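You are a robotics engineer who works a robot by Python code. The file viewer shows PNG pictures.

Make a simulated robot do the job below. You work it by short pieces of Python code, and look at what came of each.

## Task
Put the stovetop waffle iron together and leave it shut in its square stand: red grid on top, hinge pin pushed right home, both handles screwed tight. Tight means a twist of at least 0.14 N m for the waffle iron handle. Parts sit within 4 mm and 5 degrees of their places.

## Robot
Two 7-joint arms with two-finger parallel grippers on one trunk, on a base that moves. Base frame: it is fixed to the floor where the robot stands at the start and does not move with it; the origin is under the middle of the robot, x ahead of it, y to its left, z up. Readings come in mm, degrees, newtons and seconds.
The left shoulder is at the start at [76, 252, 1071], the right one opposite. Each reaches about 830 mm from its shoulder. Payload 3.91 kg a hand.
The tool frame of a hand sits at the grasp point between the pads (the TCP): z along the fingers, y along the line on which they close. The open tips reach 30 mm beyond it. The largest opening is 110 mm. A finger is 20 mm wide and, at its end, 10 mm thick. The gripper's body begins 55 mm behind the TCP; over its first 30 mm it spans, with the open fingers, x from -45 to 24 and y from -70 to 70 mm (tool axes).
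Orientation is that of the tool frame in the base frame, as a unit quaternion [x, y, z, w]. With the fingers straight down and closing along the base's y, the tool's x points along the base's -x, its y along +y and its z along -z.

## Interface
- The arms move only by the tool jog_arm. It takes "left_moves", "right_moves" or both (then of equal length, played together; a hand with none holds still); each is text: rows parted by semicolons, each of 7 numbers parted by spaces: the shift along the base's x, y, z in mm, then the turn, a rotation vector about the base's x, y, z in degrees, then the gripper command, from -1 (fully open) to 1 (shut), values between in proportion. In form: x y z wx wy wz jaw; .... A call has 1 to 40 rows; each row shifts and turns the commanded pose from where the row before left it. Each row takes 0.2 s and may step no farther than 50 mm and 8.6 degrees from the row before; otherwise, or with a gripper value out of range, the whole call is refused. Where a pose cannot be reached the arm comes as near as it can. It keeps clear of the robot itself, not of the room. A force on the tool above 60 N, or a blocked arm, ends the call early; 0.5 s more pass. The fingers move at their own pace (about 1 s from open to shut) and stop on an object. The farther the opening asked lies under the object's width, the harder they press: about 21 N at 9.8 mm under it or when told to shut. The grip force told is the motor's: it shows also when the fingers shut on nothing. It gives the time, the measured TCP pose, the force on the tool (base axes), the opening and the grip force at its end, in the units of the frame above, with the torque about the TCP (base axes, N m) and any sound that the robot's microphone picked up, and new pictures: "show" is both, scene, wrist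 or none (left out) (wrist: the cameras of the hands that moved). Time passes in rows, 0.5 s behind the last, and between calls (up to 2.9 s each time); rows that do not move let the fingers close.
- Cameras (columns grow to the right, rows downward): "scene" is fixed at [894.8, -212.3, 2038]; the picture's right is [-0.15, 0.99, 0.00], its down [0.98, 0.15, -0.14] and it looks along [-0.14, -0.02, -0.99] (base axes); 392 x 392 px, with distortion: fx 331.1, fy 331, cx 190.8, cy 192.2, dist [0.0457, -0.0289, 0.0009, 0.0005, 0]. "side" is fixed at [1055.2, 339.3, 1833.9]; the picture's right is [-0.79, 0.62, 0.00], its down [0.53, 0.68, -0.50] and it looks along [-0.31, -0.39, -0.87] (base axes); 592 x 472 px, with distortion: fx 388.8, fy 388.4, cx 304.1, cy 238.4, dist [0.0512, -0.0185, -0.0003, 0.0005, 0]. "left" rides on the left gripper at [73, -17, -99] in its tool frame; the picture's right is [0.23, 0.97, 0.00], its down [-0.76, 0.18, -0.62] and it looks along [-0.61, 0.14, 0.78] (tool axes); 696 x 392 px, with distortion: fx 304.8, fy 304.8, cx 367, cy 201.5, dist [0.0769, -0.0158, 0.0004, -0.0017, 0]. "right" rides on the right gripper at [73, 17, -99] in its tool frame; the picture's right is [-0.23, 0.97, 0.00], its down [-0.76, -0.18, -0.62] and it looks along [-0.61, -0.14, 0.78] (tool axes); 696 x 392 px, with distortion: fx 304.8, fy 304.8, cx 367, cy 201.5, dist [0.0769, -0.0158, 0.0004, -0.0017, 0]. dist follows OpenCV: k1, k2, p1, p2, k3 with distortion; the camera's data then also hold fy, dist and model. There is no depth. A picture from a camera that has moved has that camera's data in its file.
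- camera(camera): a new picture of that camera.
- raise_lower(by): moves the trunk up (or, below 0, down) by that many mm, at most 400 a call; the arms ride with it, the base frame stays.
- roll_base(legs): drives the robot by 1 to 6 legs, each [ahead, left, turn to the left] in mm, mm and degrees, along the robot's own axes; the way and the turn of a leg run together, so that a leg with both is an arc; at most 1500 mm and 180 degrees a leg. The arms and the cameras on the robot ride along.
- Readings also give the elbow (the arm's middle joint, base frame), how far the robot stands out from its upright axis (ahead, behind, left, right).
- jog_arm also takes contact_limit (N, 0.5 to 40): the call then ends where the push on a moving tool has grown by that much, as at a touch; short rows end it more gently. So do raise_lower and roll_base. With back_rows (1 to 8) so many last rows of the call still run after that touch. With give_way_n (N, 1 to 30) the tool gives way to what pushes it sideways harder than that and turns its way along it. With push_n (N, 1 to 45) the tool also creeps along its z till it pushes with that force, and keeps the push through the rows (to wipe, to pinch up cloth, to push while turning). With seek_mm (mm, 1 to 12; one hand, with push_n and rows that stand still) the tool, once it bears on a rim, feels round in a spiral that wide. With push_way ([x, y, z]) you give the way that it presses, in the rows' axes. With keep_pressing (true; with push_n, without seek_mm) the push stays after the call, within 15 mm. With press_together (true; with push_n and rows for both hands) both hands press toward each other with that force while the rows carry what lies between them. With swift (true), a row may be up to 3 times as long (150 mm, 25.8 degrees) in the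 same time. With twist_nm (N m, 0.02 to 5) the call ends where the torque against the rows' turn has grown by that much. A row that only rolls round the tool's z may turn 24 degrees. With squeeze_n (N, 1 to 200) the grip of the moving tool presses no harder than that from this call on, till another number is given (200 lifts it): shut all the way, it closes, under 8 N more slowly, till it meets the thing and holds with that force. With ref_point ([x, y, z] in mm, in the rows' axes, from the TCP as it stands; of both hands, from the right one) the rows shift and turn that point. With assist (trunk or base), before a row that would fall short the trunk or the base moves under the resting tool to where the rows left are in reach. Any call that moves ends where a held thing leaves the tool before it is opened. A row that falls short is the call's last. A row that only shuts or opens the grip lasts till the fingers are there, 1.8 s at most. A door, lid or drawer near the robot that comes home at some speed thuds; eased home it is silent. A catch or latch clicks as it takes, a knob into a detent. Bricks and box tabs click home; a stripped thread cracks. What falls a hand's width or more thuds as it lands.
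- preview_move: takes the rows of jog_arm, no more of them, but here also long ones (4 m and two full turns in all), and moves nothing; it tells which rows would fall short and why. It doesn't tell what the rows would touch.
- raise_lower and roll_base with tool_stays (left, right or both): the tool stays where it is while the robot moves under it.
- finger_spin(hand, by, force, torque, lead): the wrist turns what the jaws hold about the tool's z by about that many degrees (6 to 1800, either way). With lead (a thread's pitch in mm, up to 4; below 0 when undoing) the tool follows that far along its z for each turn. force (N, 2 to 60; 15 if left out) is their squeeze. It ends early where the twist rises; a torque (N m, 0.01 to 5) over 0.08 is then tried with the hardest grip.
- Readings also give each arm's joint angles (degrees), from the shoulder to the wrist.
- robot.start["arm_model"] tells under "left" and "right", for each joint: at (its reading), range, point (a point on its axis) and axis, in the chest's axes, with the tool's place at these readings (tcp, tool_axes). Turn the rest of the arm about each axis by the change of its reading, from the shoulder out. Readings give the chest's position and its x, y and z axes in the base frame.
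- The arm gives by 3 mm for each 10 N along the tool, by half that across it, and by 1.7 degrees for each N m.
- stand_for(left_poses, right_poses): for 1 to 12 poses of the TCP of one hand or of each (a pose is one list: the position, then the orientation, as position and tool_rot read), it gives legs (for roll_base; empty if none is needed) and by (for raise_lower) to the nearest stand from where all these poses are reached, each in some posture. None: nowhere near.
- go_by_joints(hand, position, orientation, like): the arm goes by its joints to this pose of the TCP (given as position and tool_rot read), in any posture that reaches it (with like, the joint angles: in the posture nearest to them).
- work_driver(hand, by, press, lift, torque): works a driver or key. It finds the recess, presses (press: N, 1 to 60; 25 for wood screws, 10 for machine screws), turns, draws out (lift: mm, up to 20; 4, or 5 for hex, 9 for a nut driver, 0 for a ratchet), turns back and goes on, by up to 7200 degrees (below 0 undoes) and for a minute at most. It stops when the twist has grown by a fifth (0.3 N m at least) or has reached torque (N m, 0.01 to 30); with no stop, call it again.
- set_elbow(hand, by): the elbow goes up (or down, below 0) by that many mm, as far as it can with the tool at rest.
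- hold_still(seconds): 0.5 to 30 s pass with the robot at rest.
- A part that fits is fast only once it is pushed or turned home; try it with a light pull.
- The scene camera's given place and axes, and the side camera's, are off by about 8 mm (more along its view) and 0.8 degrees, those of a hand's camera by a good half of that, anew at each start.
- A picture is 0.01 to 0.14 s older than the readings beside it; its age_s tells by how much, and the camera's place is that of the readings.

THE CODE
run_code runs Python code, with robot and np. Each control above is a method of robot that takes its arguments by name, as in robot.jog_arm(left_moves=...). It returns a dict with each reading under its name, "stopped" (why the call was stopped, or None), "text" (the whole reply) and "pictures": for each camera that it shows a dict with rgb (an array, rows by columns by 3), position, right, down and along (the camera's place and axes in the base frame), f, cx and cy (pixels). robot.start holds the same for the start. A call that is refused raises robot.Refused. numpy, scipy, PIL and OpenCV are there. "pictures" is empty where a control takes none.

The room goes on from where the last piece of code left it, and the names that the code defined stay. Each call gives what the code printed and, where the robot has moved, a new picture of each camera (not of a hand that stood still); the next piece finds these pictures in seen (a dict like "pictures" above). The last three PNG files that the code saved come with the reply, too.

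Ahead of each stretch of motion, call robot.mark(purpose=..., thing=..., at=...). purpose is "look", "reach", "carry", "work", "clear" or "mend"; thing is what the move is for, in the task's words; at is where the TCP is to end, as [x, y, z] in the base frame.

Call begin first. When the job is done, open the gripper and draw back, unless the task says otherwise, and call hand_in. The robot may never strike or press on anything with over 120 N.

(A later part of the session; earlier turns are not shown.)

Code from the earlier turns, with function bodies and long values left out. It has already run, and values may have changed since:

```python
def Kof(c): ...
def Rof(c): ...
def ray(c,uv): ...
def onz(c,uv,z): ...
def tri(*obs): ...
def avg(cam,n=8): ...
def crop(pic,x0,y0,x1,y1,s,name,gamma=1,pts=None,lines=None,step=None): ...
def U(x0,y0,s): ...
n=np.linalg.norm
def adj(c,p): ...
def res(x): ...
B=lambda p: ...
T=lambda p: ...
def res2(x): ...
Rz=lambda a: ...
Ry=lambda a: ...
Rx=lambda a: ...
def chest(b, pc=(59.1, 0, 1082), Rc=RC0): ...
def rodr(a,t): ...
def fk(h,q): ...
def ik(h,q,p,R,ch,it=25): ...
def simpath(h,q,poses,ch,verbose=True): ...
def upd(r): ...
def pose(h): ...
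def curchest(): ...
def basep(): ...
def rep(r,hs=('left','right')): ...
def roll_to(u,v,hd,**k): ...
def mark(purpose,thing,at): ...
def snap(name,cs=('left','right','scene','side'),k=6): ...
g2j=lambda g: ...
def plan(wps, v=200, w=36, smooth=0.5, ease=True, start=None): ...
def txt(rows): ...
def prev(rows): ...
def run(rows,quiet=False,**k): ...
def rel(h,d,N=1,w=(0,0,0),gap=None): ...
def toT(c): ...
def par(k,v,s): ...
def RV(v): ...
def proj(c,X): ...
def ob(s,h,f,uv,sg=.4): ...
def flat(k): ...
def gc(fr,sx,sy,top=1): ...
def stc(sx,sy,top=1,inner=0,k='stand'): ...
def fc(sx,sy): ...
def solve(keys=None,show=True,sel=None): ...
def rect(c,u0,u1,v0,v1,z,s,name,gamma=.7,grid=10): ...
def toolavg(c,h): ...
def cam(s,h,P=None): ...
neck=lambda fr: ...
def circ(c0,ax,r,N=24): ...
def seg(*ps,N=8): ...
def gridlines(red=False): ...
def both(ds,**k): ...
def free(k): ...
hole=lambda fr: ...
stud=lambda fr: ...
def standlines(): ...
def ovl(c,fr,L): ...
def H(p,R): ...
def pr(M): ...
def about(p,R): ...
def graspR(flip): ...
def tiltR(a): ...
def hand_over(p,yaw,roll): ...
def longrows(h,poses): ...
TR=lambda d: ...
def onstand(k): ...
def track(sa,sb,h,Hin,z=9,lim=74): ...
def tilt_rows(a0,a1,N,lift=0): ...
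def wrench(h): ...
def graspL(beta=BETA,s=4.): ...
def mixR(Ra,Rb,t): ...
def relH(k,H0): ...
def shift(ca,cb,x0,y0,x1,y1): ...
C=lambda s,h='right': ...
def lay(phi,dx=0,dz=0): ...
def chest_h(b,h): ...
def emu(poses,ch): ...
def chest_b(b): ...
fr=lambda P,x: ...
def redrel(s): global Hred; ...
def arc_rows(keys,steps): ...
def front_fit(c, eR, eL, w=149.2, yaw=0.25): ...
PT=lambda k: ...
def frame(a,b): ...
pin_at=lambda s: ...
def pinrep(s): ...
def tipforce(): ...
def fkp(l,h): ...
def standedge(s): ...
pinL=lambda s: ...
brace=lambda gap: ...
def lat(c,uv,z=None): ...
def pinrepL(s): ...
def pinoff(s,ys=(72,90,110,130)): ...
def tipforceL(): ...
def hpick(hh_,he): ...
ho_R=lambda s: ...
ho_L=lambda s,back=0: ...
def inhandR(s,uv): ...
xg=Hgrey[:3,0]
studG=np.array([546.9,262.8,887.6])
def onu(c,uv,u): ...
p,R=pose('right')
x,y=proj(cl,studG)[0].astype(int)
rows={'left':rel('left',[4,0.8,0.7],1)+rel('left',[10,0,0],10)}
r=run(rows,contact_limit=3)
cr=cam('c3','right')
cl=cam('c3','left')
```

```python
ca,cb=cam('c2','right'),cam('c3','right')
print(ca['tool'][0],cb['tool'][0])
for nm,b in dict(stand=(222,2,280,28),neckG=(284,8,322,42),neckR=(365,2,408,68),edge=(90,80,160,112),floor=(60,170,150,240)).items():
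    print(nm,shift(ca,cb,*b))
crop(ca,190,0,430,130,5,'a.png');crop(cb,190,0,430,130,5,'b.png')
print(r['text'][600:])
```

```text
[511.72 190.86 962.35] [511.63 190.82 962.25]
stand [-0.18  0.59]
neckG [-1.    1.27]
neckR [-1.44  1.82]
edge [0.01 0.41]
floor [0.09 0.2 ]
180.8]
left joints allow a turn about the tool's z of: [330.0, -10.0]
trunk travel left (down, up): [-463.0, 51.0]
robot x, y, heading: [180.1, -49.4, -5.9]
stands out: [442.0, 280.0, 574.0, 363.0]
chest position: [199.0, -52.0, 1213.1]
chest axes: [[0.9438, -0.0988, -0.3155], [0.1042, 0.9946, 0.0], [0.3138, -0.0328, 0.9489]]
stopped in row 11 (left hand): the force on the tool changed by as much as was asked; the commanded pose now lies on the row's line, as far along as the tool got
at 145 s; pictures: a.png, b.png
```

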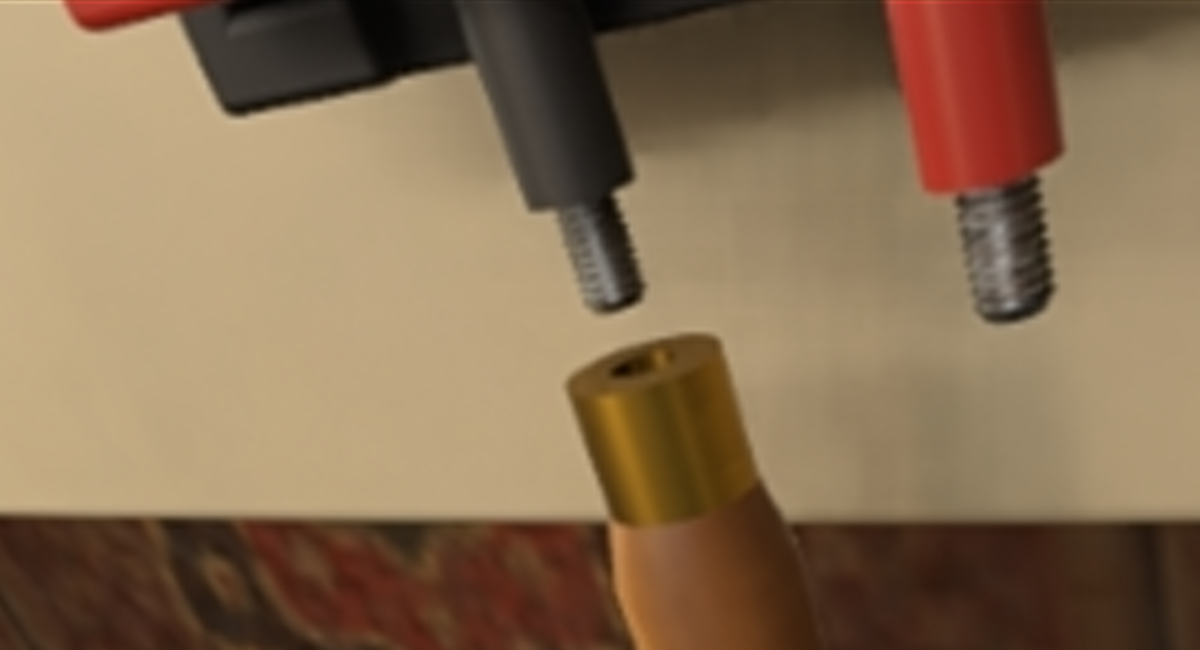

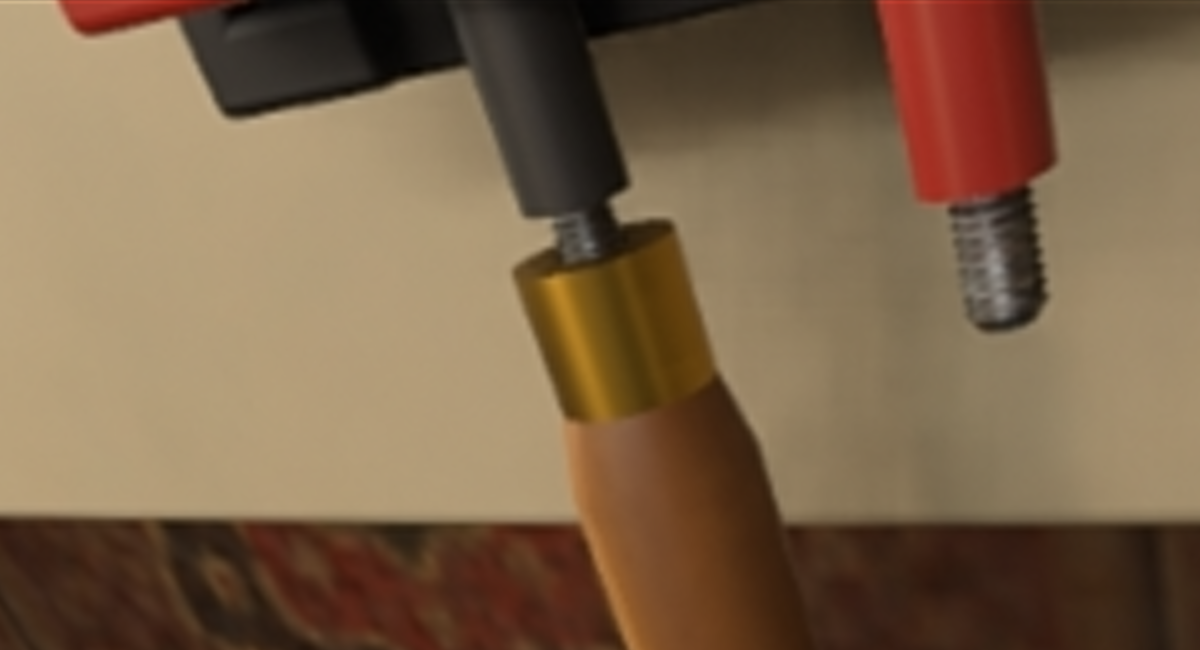

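```python
p,R=pose('left')
mark('work','waffle iron handle',np.array([455.5,262.8,887.6]))
zt=R[:,2]
rows={'left':rel('left',[0,0,0],14,w=zt*308)}
print(rows['left'][0]); print(prev(rows))
r=run(rows,push_n=3,twist_nm=0.15)
print(r['text'][-500:])
snap('c4',['left','right'],4)
cr=cam('c4','right'); cl=cam('c4','left')
crop(cr,254,4,374,129,8,'a.png')
print(cl['tool'])
wrench('left')
```

```text
[ 0.    0.    0.   22.   -0.04 -0.03  1.  ]
every row is in reach
t 149.2 stopped: None
  TEXT ["left joints allow a turn about the tool's z of: [20.0, -320.0]"]
  left p [451.82 263.32 886.4 ] z [1.0, 0.0, -0.0] y [-0.0, -0.116, -0.993] F [-2.39  1.06  0.1 ] M [-0.03 -0.1   0.1 ] gap 24.2 gf 20.9 q [  60.   51. -120.  128.  -72.  -89. -152.]
que: [0.0, -0.01, 0.03]
right_finger_gap: 44.6
right_grasp_force: 0.0
right_joint angles: [105.2, 13.2, -101.6, 113.9, -113.4, 53.1, 121.5]
right_elbow: [516.5, -388.1, 1180.8]
left joints allow a turn about the tool's z of: [20.0, -320.0]
trunk travel left (down, up): [-463.0, 51.0]
robot x, y, heading: [180.1, -49.3, -5.9]
stands out: [442.0, 280.0, 570.0, 363.0]
chest position: [198.8, -51.8, 1213.1]
chest axes: [[0.9438, -0.0988, -0.3153], [0.1041, 0.9946, -0.0001], [0.3136, -0.0327, 0.949]]
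(array([451.4 , 263.14, 886.11]), array([[ 0.  , -0.  ,  1.  ],
       [-0.99, -0.12,  0.  ],
       [ 0.12, -0.99, -0.  ]]))
  tool-axes F [-1.04 -0.22 -2.39] M at pad [ 0.1  -0.07 -0.03]
at 149 s; pictures: scene, left, side, a.png
```

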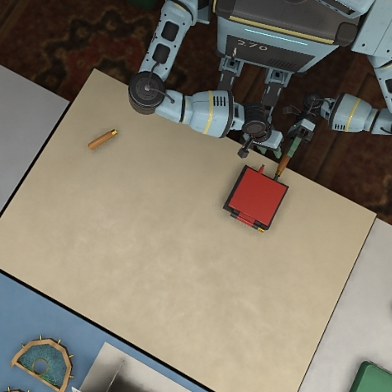

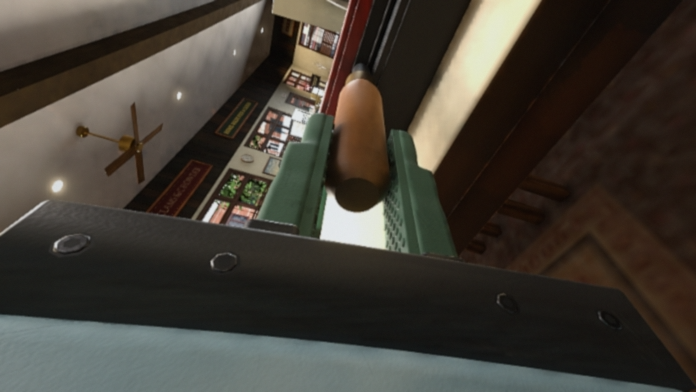

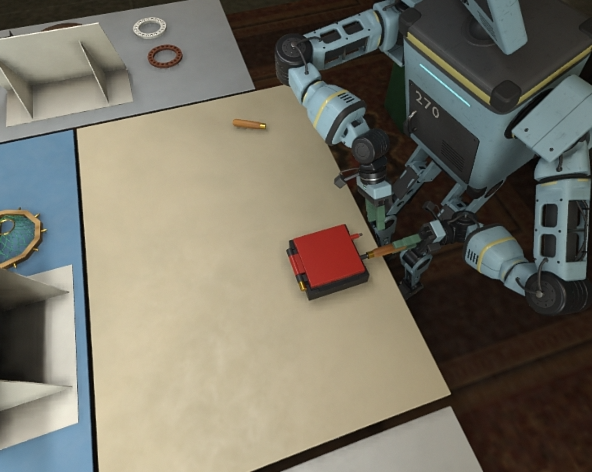

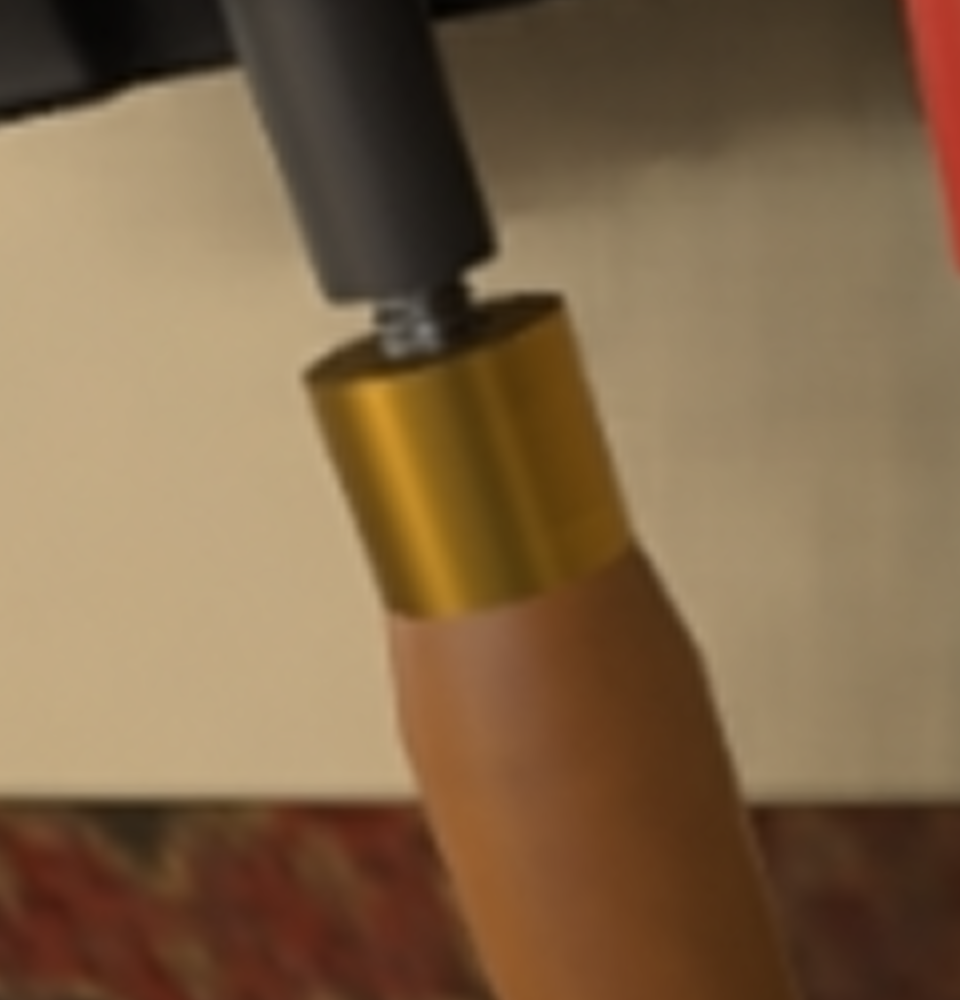

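```python
def gapchg(a,b,nb=(284,8,316,38),fb=(290,54,340,90)):
    ca,cb=cam(a,'right'),cam(b,'right')
    sn,sf=shift(ca,cb,*nb),shift(ca,cb,*fb)
    print('neck',sn,'ferrule',sf,'rel',sf-sn,'stand',shift(ca,cb,222,2,280,28))
gapchg('c3','c4')
def back(h,ang,d=(0,0,0)):
    zt=np.array([1.,0,0]) if False else pose(h)[1][:,2]
    N=int(np.ceil(ang/23.5))
    rows=rel(h,[0,0,0],1,gap=33)
    rr=rel(h,[0,0,0],N,w=-zt*ang,gap=33)
    rows+=rr
    if n(np.array(d))>0: rows+=rel(h,d,1,gap=33)
    last=np.zeros(7); last[6]=1
    rows+=[last]
    return {h:rows}
rows=back('left',308)
for x in rows['left'][:3]+rows['left'][-2:]: print(x)
print(prev(rows))
```

```text
neck [ 0.1  -2.42] ferrule [-0.24 -2.83] rel [-0.34 -0.41] stand [ 0.08 -0.93]
[0.  0.  0.  0.  0.  0.  0.4]
[  0.     0.     0.   -22.    -0.     0.01   0.4 ]
[  0.     0.     0.   -22.    -0.     0.01   0.4 ]
[  0.     0.     0.   -22.    -0.     0.01   0.4 ]
[0. 0. 0. 0. 0. 0. 1.]
every row is in reach
at 149 s; pictures: scene, side
```

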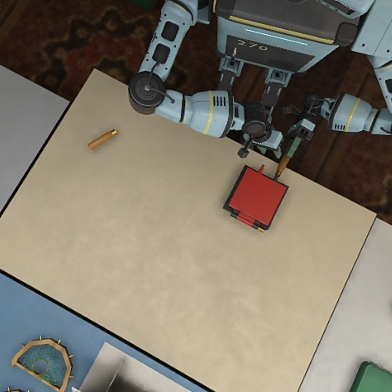

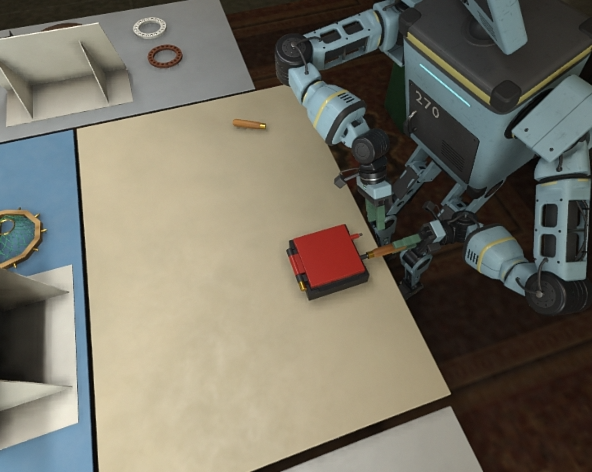

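```python
r=run({'left':rows['left'][:1]})
snap('c5',['left','right'],4)
cr=cam('c5','right'); cl=cam('c5','left')
crop(cr,254,4,414,230,5,'a.png')
crop(cam('c4','right'),254,4,414,230,5,'b.png')
crop(cl,280,30,450,230,5,'c.png',0.7)
print(cl['tool'])
```

```text
t 149.9 stopped: None
  TEXT ["left joints allow a turn about the tool's z of: [20.0, -320.0]"]
  left p [451.44 261.7  886.6 ] z [1.0, -0.001, 0.002] y [0.002, -0.122, -0.992] F [-0.78 -0.49 -0.6 ] M [-0.    0.01  0.02] gap 33.2 gf 0.1 q [  62.   51. -122.  128.  -72.  -90. -151.]
(array([451.64, 261.68, 886.87]), array([[-0.  ,  0.  ,  1.  ],
       [-0.99, -0.12, -0.  ],
       [ 0.12, -0.99,  0.  ]]))
at 150 s; pictures: scene, left, side, a.png, b.png, c.png
```

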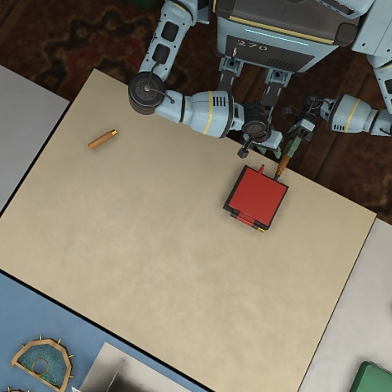

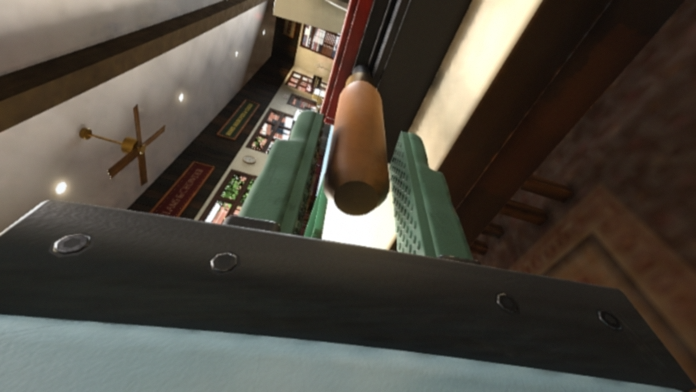

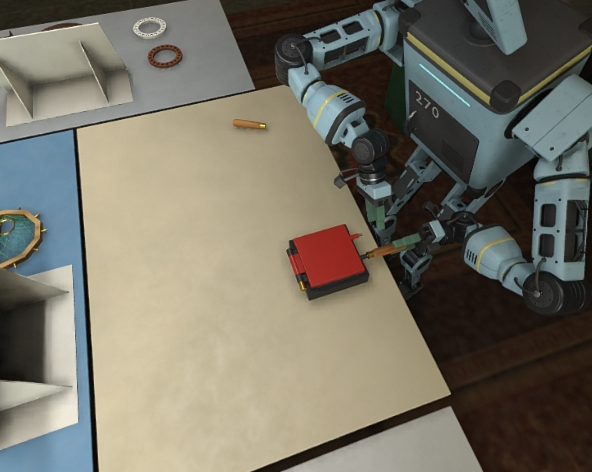

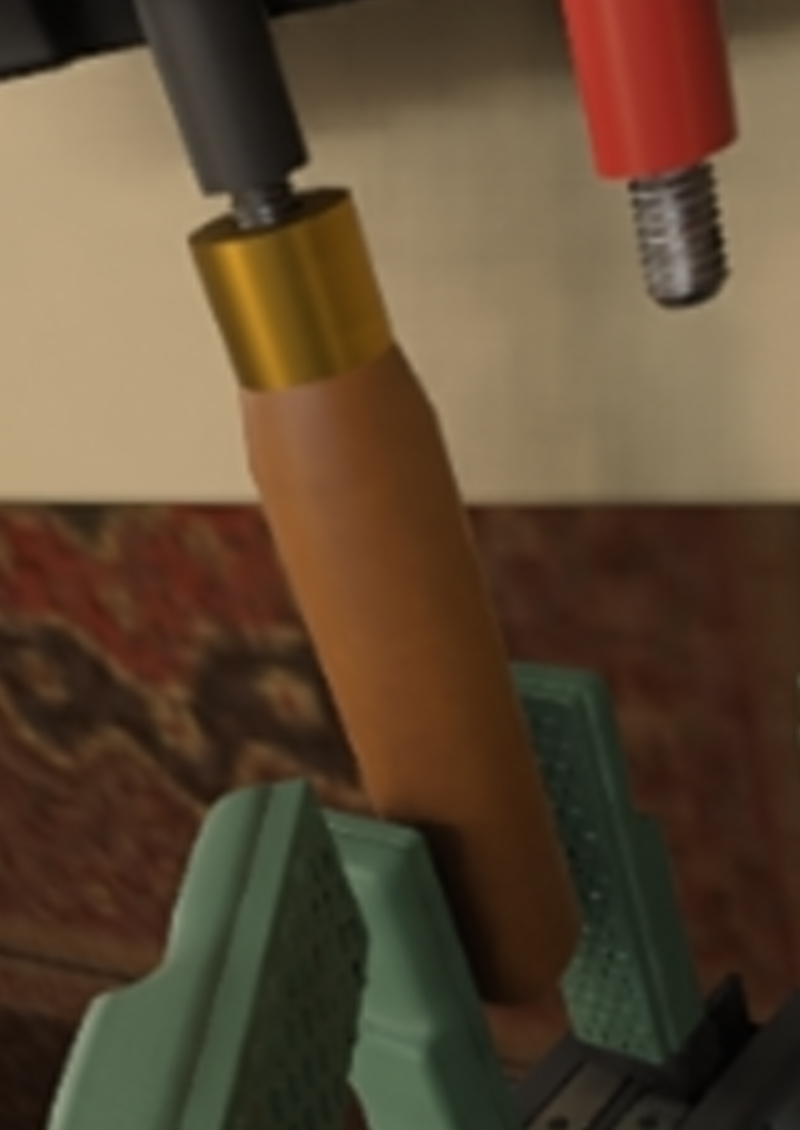

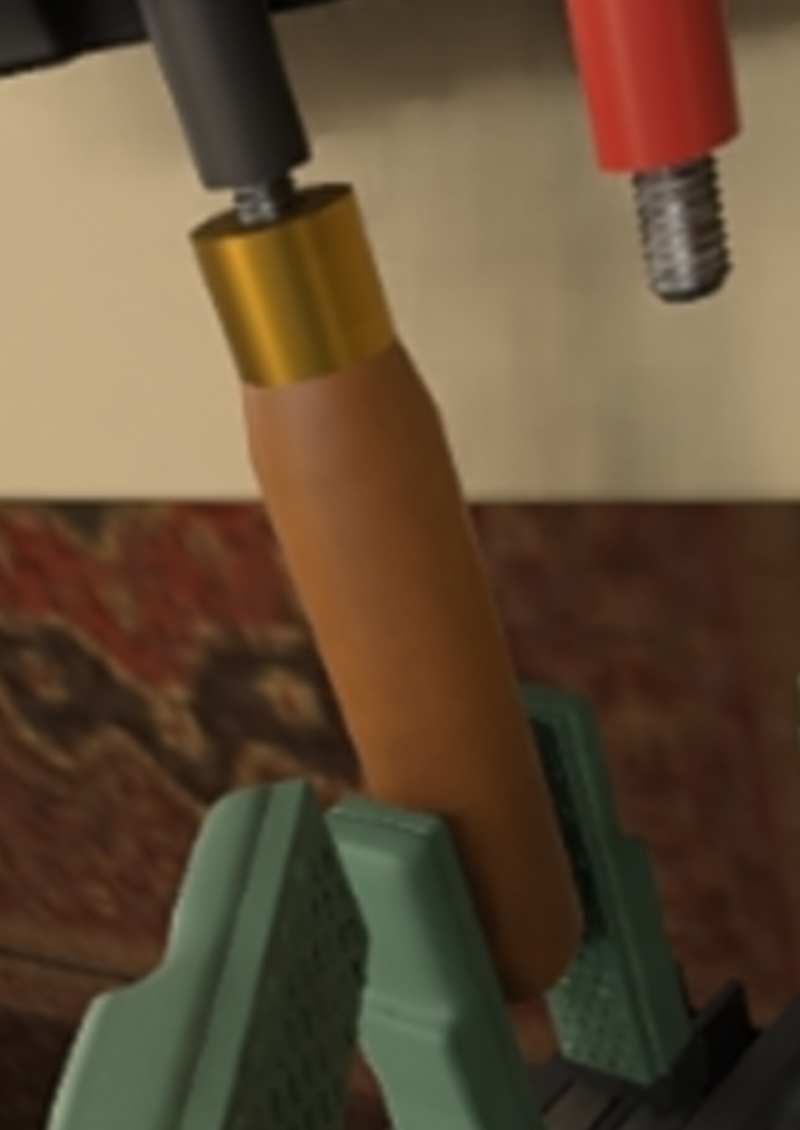

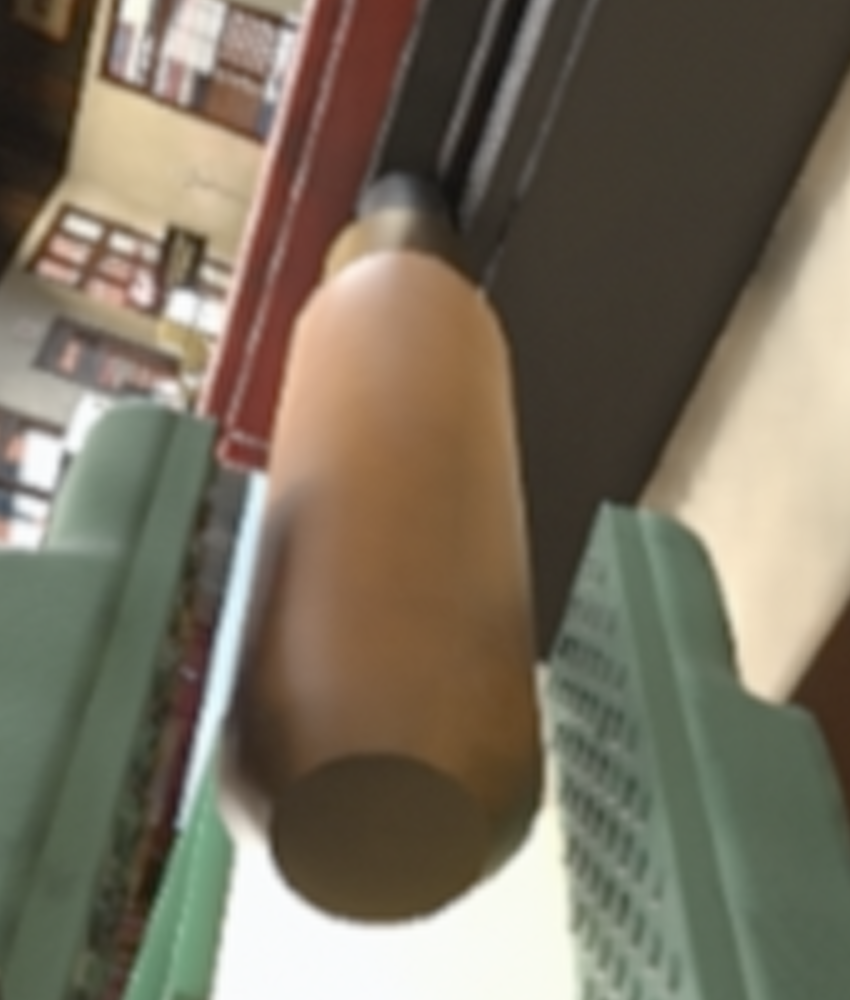

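```python
def back(h,ang,axis_vz=None,opened=False):
    p,R=pose(h); zt=R[:,2]
    zt=(zt+xg)/n(zt+xg)
    N=int(np.ceil((ang-8)/23.5))
    rows=[] if opened else rel(h,[0,0,0],1,gap=33)
    rows+=rel(h,[0,0,0],N,w=-zt*(ang-8),gap=33)
    d=[0,0,0] if axis_vz is None else [0,*axis_vz]
    rows+=rel(h,d,1,w=-zt*8,gap=33)
    last=np.zeros(7); last[6]=1
    rows+=[last]
    return {h:rows}
def fwd(h,ang,step=22):
    p,R=pose(h); zt=R[:,2]; zt=(zt+xg)/n(zt+xg)
    return {h:rel(h,[0,0,0],int(np.ceil(ang/step-1e-6)),w=zt*ang)}
for i in range(2):
    r=run(back('left',308,(0.8,0.3) if i==0 else None,opened=(i==0)))
    if r['stopped']: break
    r=run(fwd('left',308),push_n=2,twist_nm=0.12)
    if r['stopped']: break
snap('c6',['left','right'],4)
cr=cam('c6','right'); cl=cam('c6','left')
crop(cr,254,4,374,129,8,'a.png')
print(cl['tool'])
```

```text
t 153.6 stopped: None
  TEXT ["left joints allow a turn about the tool's z of: [330.0, -20.0]"]
  left p [452.08 262.89 886.8 ] z [1.0, 0.003, -0.005] y [-0.006, 0.708, -0.706] F [0.5  0.07 0.7 ] M [-0.02  0.02 -0.01] gap 24.2 gf 20.9 q [ 43.  55. -99. 128. -76. -77. 153.]
t 157.7 stopped: None
  TEXT ["left joints allow a turn about the tool's z of: [20.0, -330.0]"]
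  left p [452.47 263.87 887.  ] z [1.0, 0.004, -0.002] y [-0.001, -0.122, -0.993] F [-4.59  0.07 -0.9 ] M [-0.02  0.05  0.03] gap 24.1 gf 20.9 q [  46.   55. -102.  128.  -76.  -79. -154.]
t 161.8 stopped: None
  TEXT ["left joints allow a turn about the tool's z of: [330.0, -20.0]"]
  left p [453.94 263.33 887.6 ] z [1.0, 0.004, -0.002] y [-0.004, 0.706, -0.708] F [ 0.29 -0.53  2.2 ] M [-0.05 -0.03 -0.01] gap 24.2 gf 21.5 q [ 30.  55. -85. 128. -79. -70. 152.]
t 165.9 stopped: None
  TEXT ["left joints allow a turn about the tool's z of: [10.0, -330.0]"]
  left p [456.04 263.97 886.9 ] z [1.0, 0.001, -0.001] y [-0.0, -0.121, -0.993] F [-4.01  1.13  0.2 ] M [-0.01 -0.08  0.01] gap 24.2 gf 21.8 q [  33.   55.  -88.  128.  -78.  -71. -156.]
(array([456.14, 264.12, 887.18]), array([[ 0.  ,  0.  ,  1.  ],
       [-0.99, -0.12,  0.  ],
       [ 0.12, -0.99,  0.  ]]))
at 166 s; pictures: scene, left, side, a.png
```

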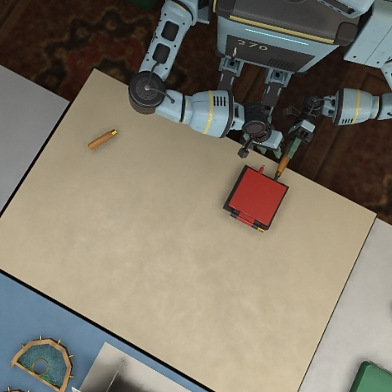

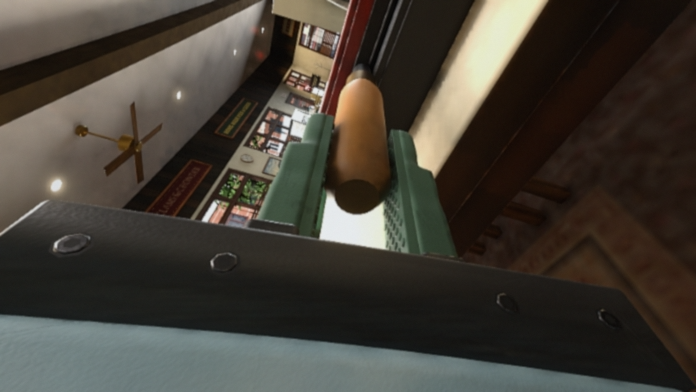

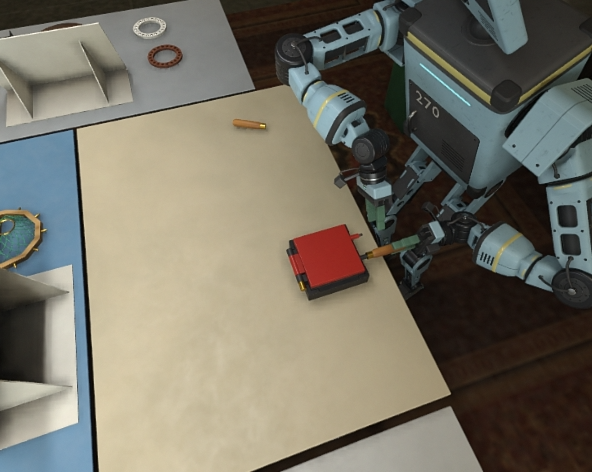

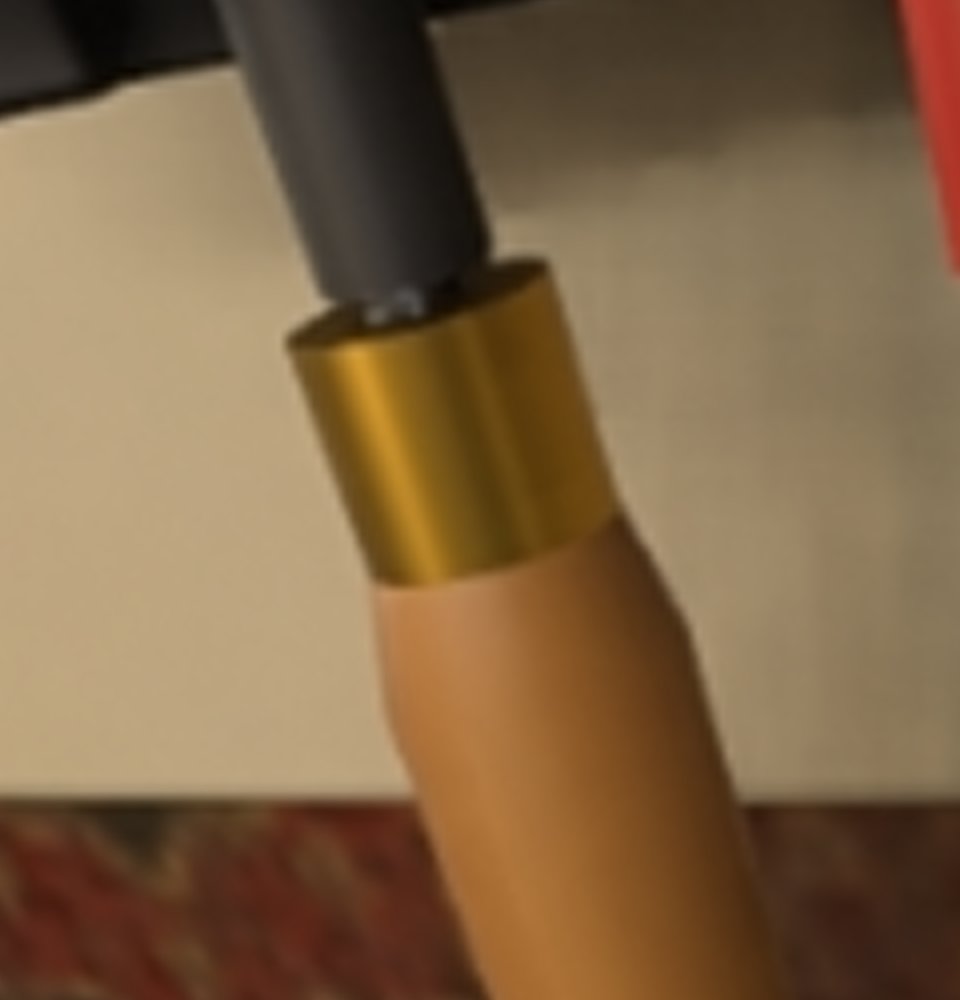

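```python
print('elbow',T(np.array(r['left_elbow'])))
for i in range(2):
    r=run(back('left',308,(-0.5,0) if i==0 else None))
    if r['stopped']: break
    r=run(fwd('left',308,22 if i==0 else 12),push_n=2,twist_nm=0.12)
    print('elbow',T(np.array(r['left_elbow'])))
    if r['stopped']: break
snap('c7',['left','right'],4)
cr=cam('c7','right'); cl=cam('c7','left')
crop(cr,254,4,374,129,8,'a.png')
print(cl['tool'])
```

```text
elbow [ 159.35  530.21 1002.7 ]
t 170.1 stopped: None
  TEXT ["left joints allow a turn about the tool's z of: [320.0, -20.0]"]
  left p [455.6  263.71 887.  ] z [1.0, 0.007, -0.003] y [-0.007, 0.706, -0.708] F [1.04 0.05 0.4 ] M [-0.02 -0.02  0.01] gap 24.2 gf 21.3 q [ 20.  54. -73. 128. -81. -63. 150.]
t 174.2 stopped: None
  TEXT ["left joints allow a turn about the tool's z of: [10.0, -330.0]"]
  left p [456.95 262.91 887.2 ] z [1.0, 0.005, 0.0] y [0.001, -0.127, -0.992] F [-0.45  0.37 -0.7 ] M [-0.03 -0.01 -0.03] gap 24.2 gf 21.0 q [  24.   54.  -77.  128.  -80.  -65. -157.]
elbow [133.81 521.16 993.  ]
t 178.3 stopped: None
  TEXT ["left joints allow a turn about the tool's z of: [320.0, -20.0]"]
  left p [457.3  262.82 887.5 ] z [1.0, 0.008, 0.0] y [-0.006, 0.709, -0.705] F [-1.08  0.36 -0.1 ] M [-0.02  0.   -0.01] gap 24.2 gf 20.8 q [ 12.  51. -63. 128. -83. -57. 149.]
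t 182.4 stopped: stopped in row 18 (left hand): the torque grew by the amount asked; the commanded pose is now the measured one
  TEXT ["left joints allow a turn about the tool's z of: [120.0, -220.0]", 'stopped in row 18 (left hand): the torque grew by the amount asked; the commanded pose is now the measured one']
  left p [459.33 263.97 887.  ] z [1.0, 0.006, -0.001] y [0.006, -0.884, 0.468] F [0.28 0.1  0.7 ] M [ 0.15 -0.04  0.03] gap 24.2 gf 21.1 q [ 13.  52. -64. 128. -82. -58. -47.]
elbow [102.95 503.76 982.8 ]
(array([459.51, 264.02, 886.36]), array([[-0.  ,  0.  ,  1.  ],
       [ 0.47, -0.88,  0.01],
       [ 0.88,  0.47, -0.  ]]))
at 182 s; pictures: scene, left, side, a.png
```

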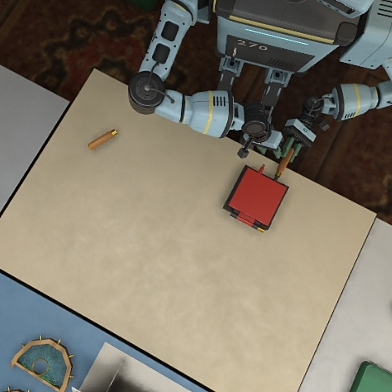

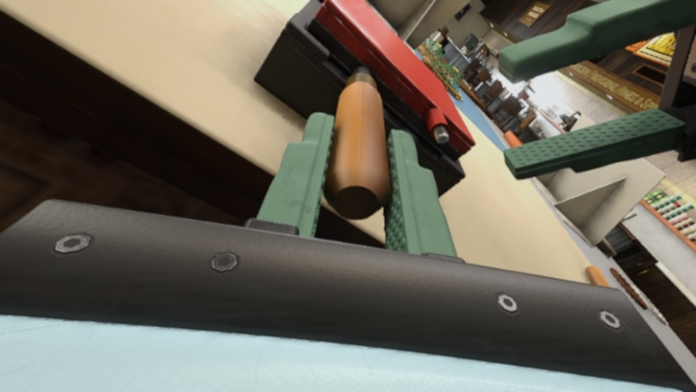

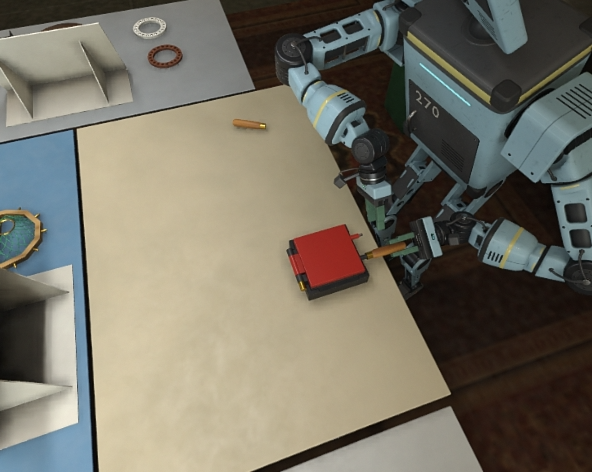

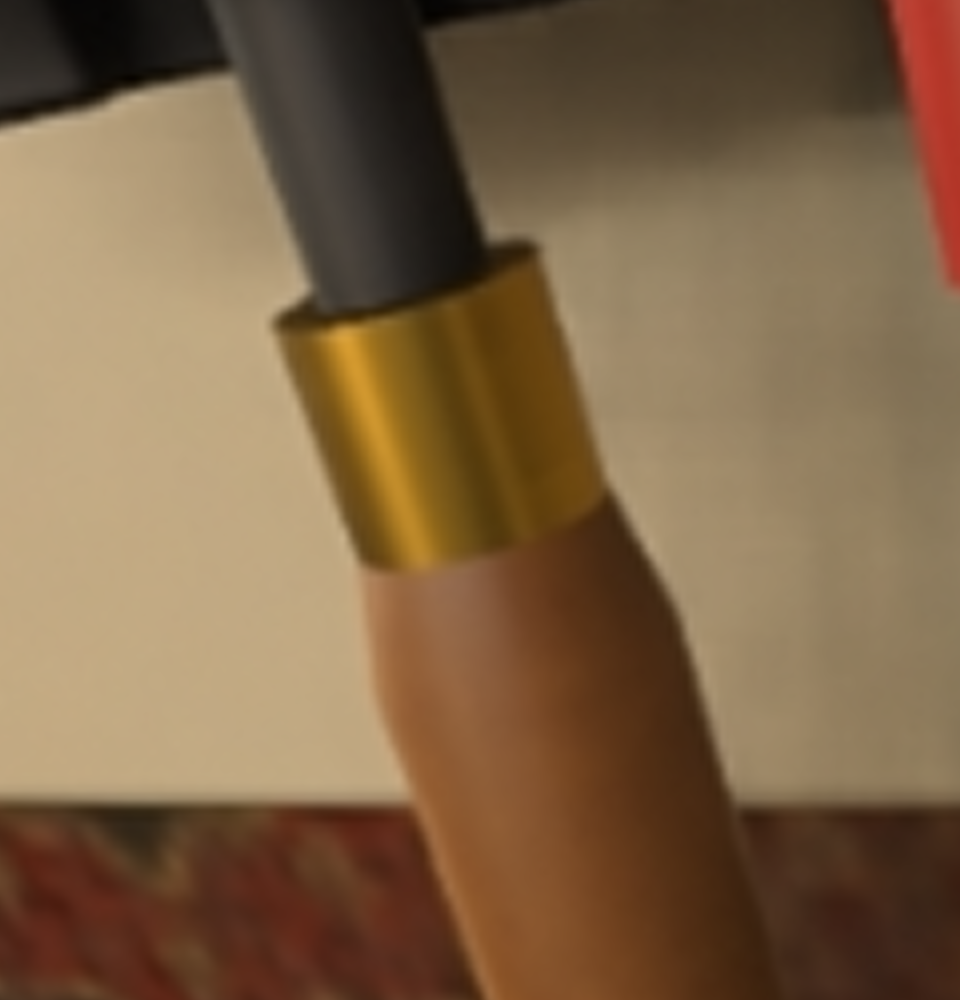

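```python
def twist(r,h='left'):
    return float(T(np.array(r[h+'_torque']))@xg)
print(twist(r))
for i in range(4):
    rows=fwd('left',3,1.5); z=np.zeros(7); z[6]=1
    r=run(rows)
    tw=twist(r); print('twist',tw, r['left_joint angles'][-1])
    if tw<-0.185 or r['stopped']: break
```

```text
0.15242106803390817
t 183.1 stopped: None
  TEXT ["left joints allow a turn about the tool's z of: [120.0, -220.0]"]
  left p [459.34 263.65 887.1 ] z [1.0, 0.005, -0.001] y [0.005, -0.901, 0.434] F [-1.57  1.14 -0.5 ] M [-0.12 -0.01 -0.02] gap 24.2 gf 20.9 q [ 13.  52. -64. 128. -82. -58. -50.]
twist -0.12317675994096333 -49.7
t 183.8 stopped: None
  TEXT ["left joints allow a turn about the tool's z of: [120.0, -220.0]"]
  left p [459.37 263.56 887.1 ] z [1.0, 0.007, -0.003] y [0.007, -0.924, 0.383] F [-0.23  0.66  0.  ] M [-0.13 -0.   -0.03] gap 24.2 gf 21.3 q [ 13.  52. -64. 128. -82. -58. -53.]
twist -0.12647755613189626 -53.1
t 184.4 stopped: None
  TEXT ["left joints allow a turn about the tool's z of: [110.0, -230.0]"]
  left p [459.37 263.56 887.1 ] z [1.0, 0.007, -0.002] y [0.007, -0.942, 0.335] F [ 1.17 -0.01  0.2 ] M [-0.18  0.03  0.04] gap 24.2 gf 20.9 q [ 13.  52. -64. 128. -82. -58. -56.]
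twist -0.18073966087594928 -55.7
t 185.0 stopped: None
  TEXT ["left joints allow a turn about the tool's z of: [110.0, -230.0]"]
  left p [459.37 263.56 887.1 ] z [1.0, 0.002, -0.003] y [0.003, -0.957, 0.289] F [-0.42  0.28 -0.1 ] M [-0.18 -0.06 -0.01] gap 24.2 gf 20.5 q [ 13.  52. -64. 128. -82. -58. -59.]
twist -0.17935108799959368 -58.8
at 185 s; pictures: scene, left, side
```

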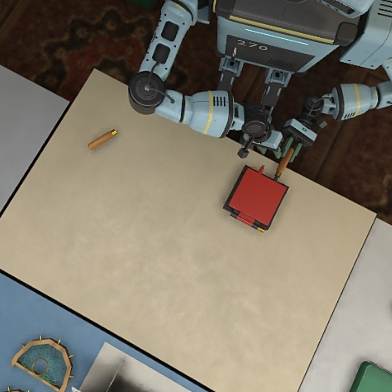

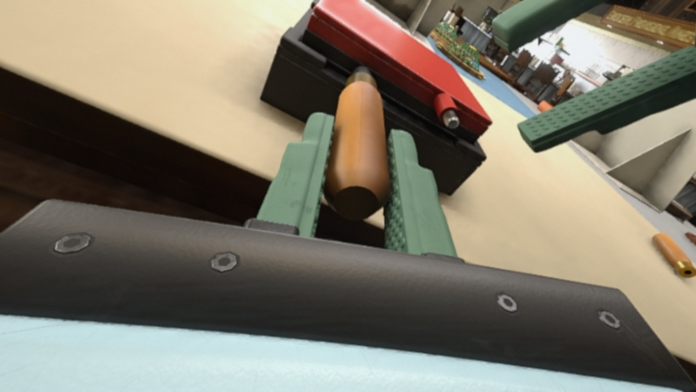

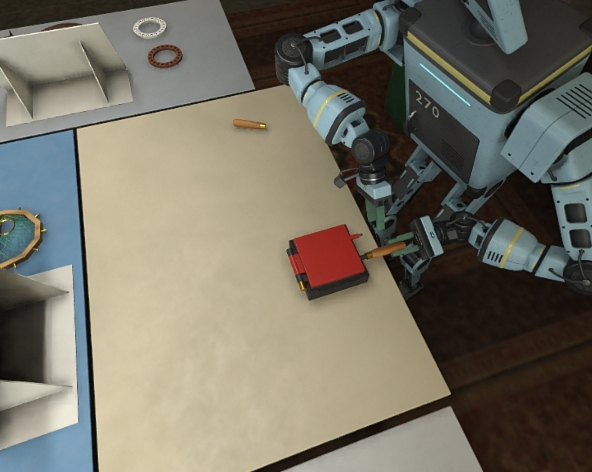

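```python
r=upd(robot.hold_still(seconds=1.0))
print(r['text'][:330]); print(twist(r))
rr=robot.camera(camera='left'); print([k for k in rr.keys()])
snap('c8',['left','right'],6)
crop(cam('c7','left'),300,60,420,230,6,'a.png',0.7)
crop(cam('c8','left'),300,60,420,230,6,'b.png',0.7)
crop(cam('c8','right'),254,4,374,129,8,'c.png')
```

```text
clock: 186.0
left_position: [521.0, 95.1, 887.1]
left_tool_rot: [0.709, -0.016, 0.671, 0.217]
left_ft_force: [0.4, 0.5, -0.2]
left_mean force: [-0.3, 0.19, 0.09]
left_torque: [-0.17, 0.03, -0.01]
left_finger_gap: 24.2
left_grasp_force: 20.7
left_joint angles: [13.3, 52.0, -64.3, 127.7, -81.9, -58.0, -58.9]
left_elbow: [264.4, 43
-0.1703744146776985
['stopped', 'text', 'taken', 'pictures']
at 186 s; pictures: scene, side, a.png, b.png, c.png
```

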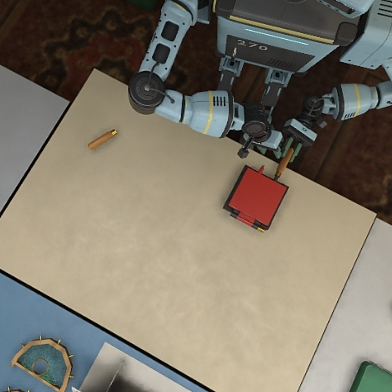

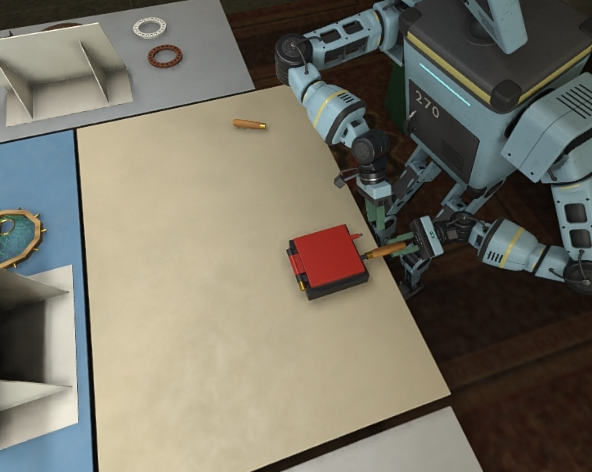

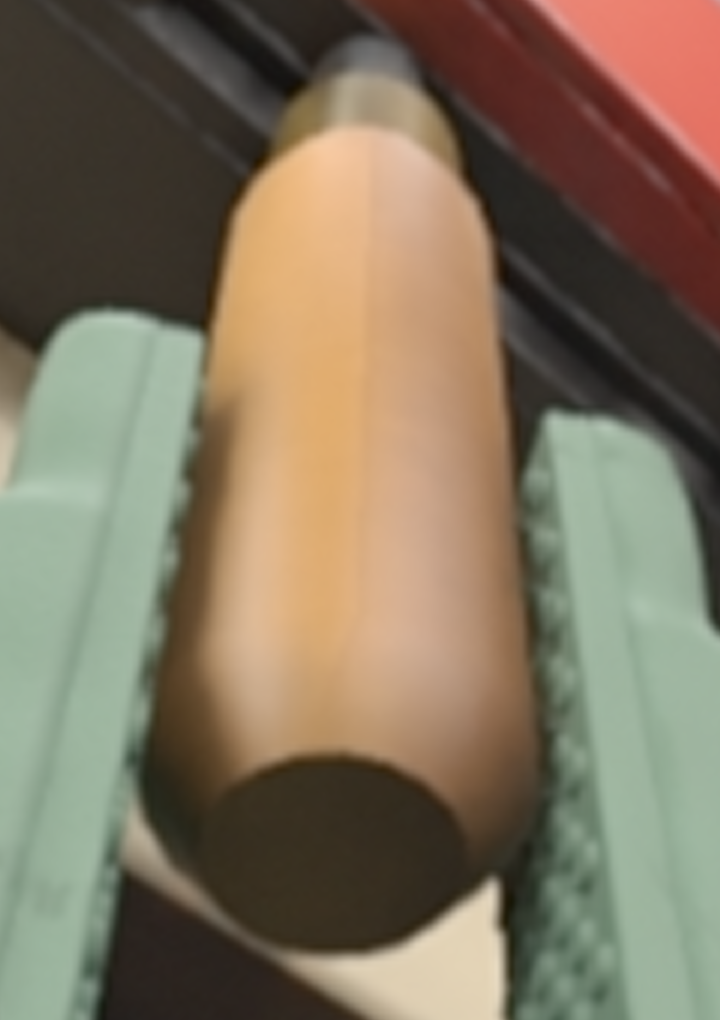

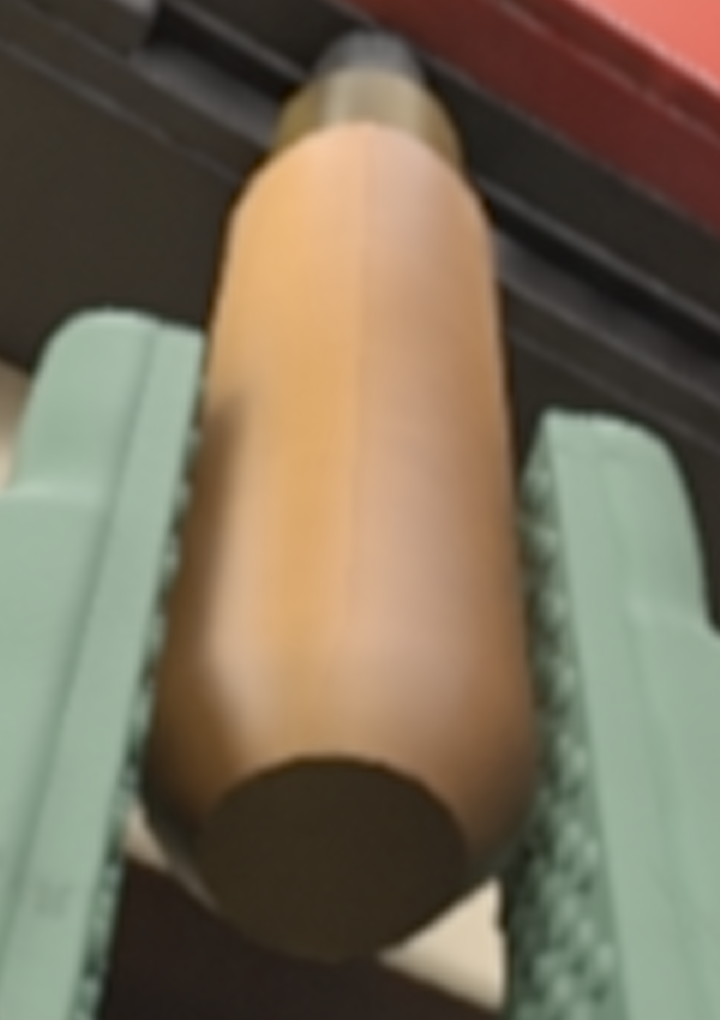

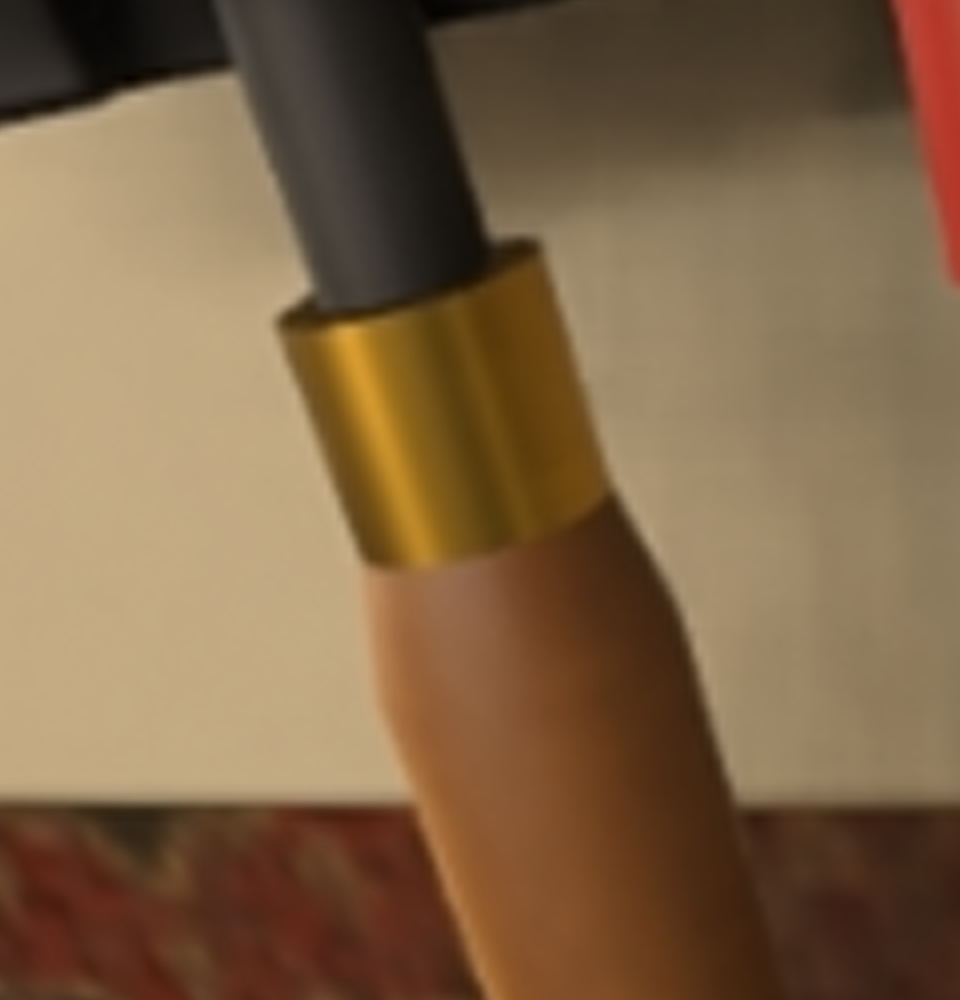

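```python
r=run(fwd('left',8,2))
print('twist',twist(r)); print(r['text'][-200:])
snap('c9',['left'],6)
crop(cam('c9','left'),300,60,420,230,6,'b.png',0.7)
```

```text
t 187.1 stopped: None
  TEXT ["left joints allow a turn about the tool's z of: [100.0, -240.0]"]
  left p [459.4  263.46 887.1 ] z [1.0, 0.007, -0.002] y [0.007, -0.988, 0.152] F [-0.66 -0.23 -0.2 ] M [-0.21  0.08  0.03] gap 24.5 gf 21.0 q [ 14.  52. -66. 128. -82. -59. -66.]
twist -0.20668317277796117
heading: [180.1, -49.3, -5.9]
stands out: [442.0, 280.0, 571.0, 363.0]
chest position: [199.7, -52.6, 1214.8]
chest axes: [[0.9446, -0.0989, -0.3129], [0.1042, 0.9946, 0.0], [0.3112, -0.0326, 0.9498]]
at 187 s; pictures: scene, left, side, b.png
```

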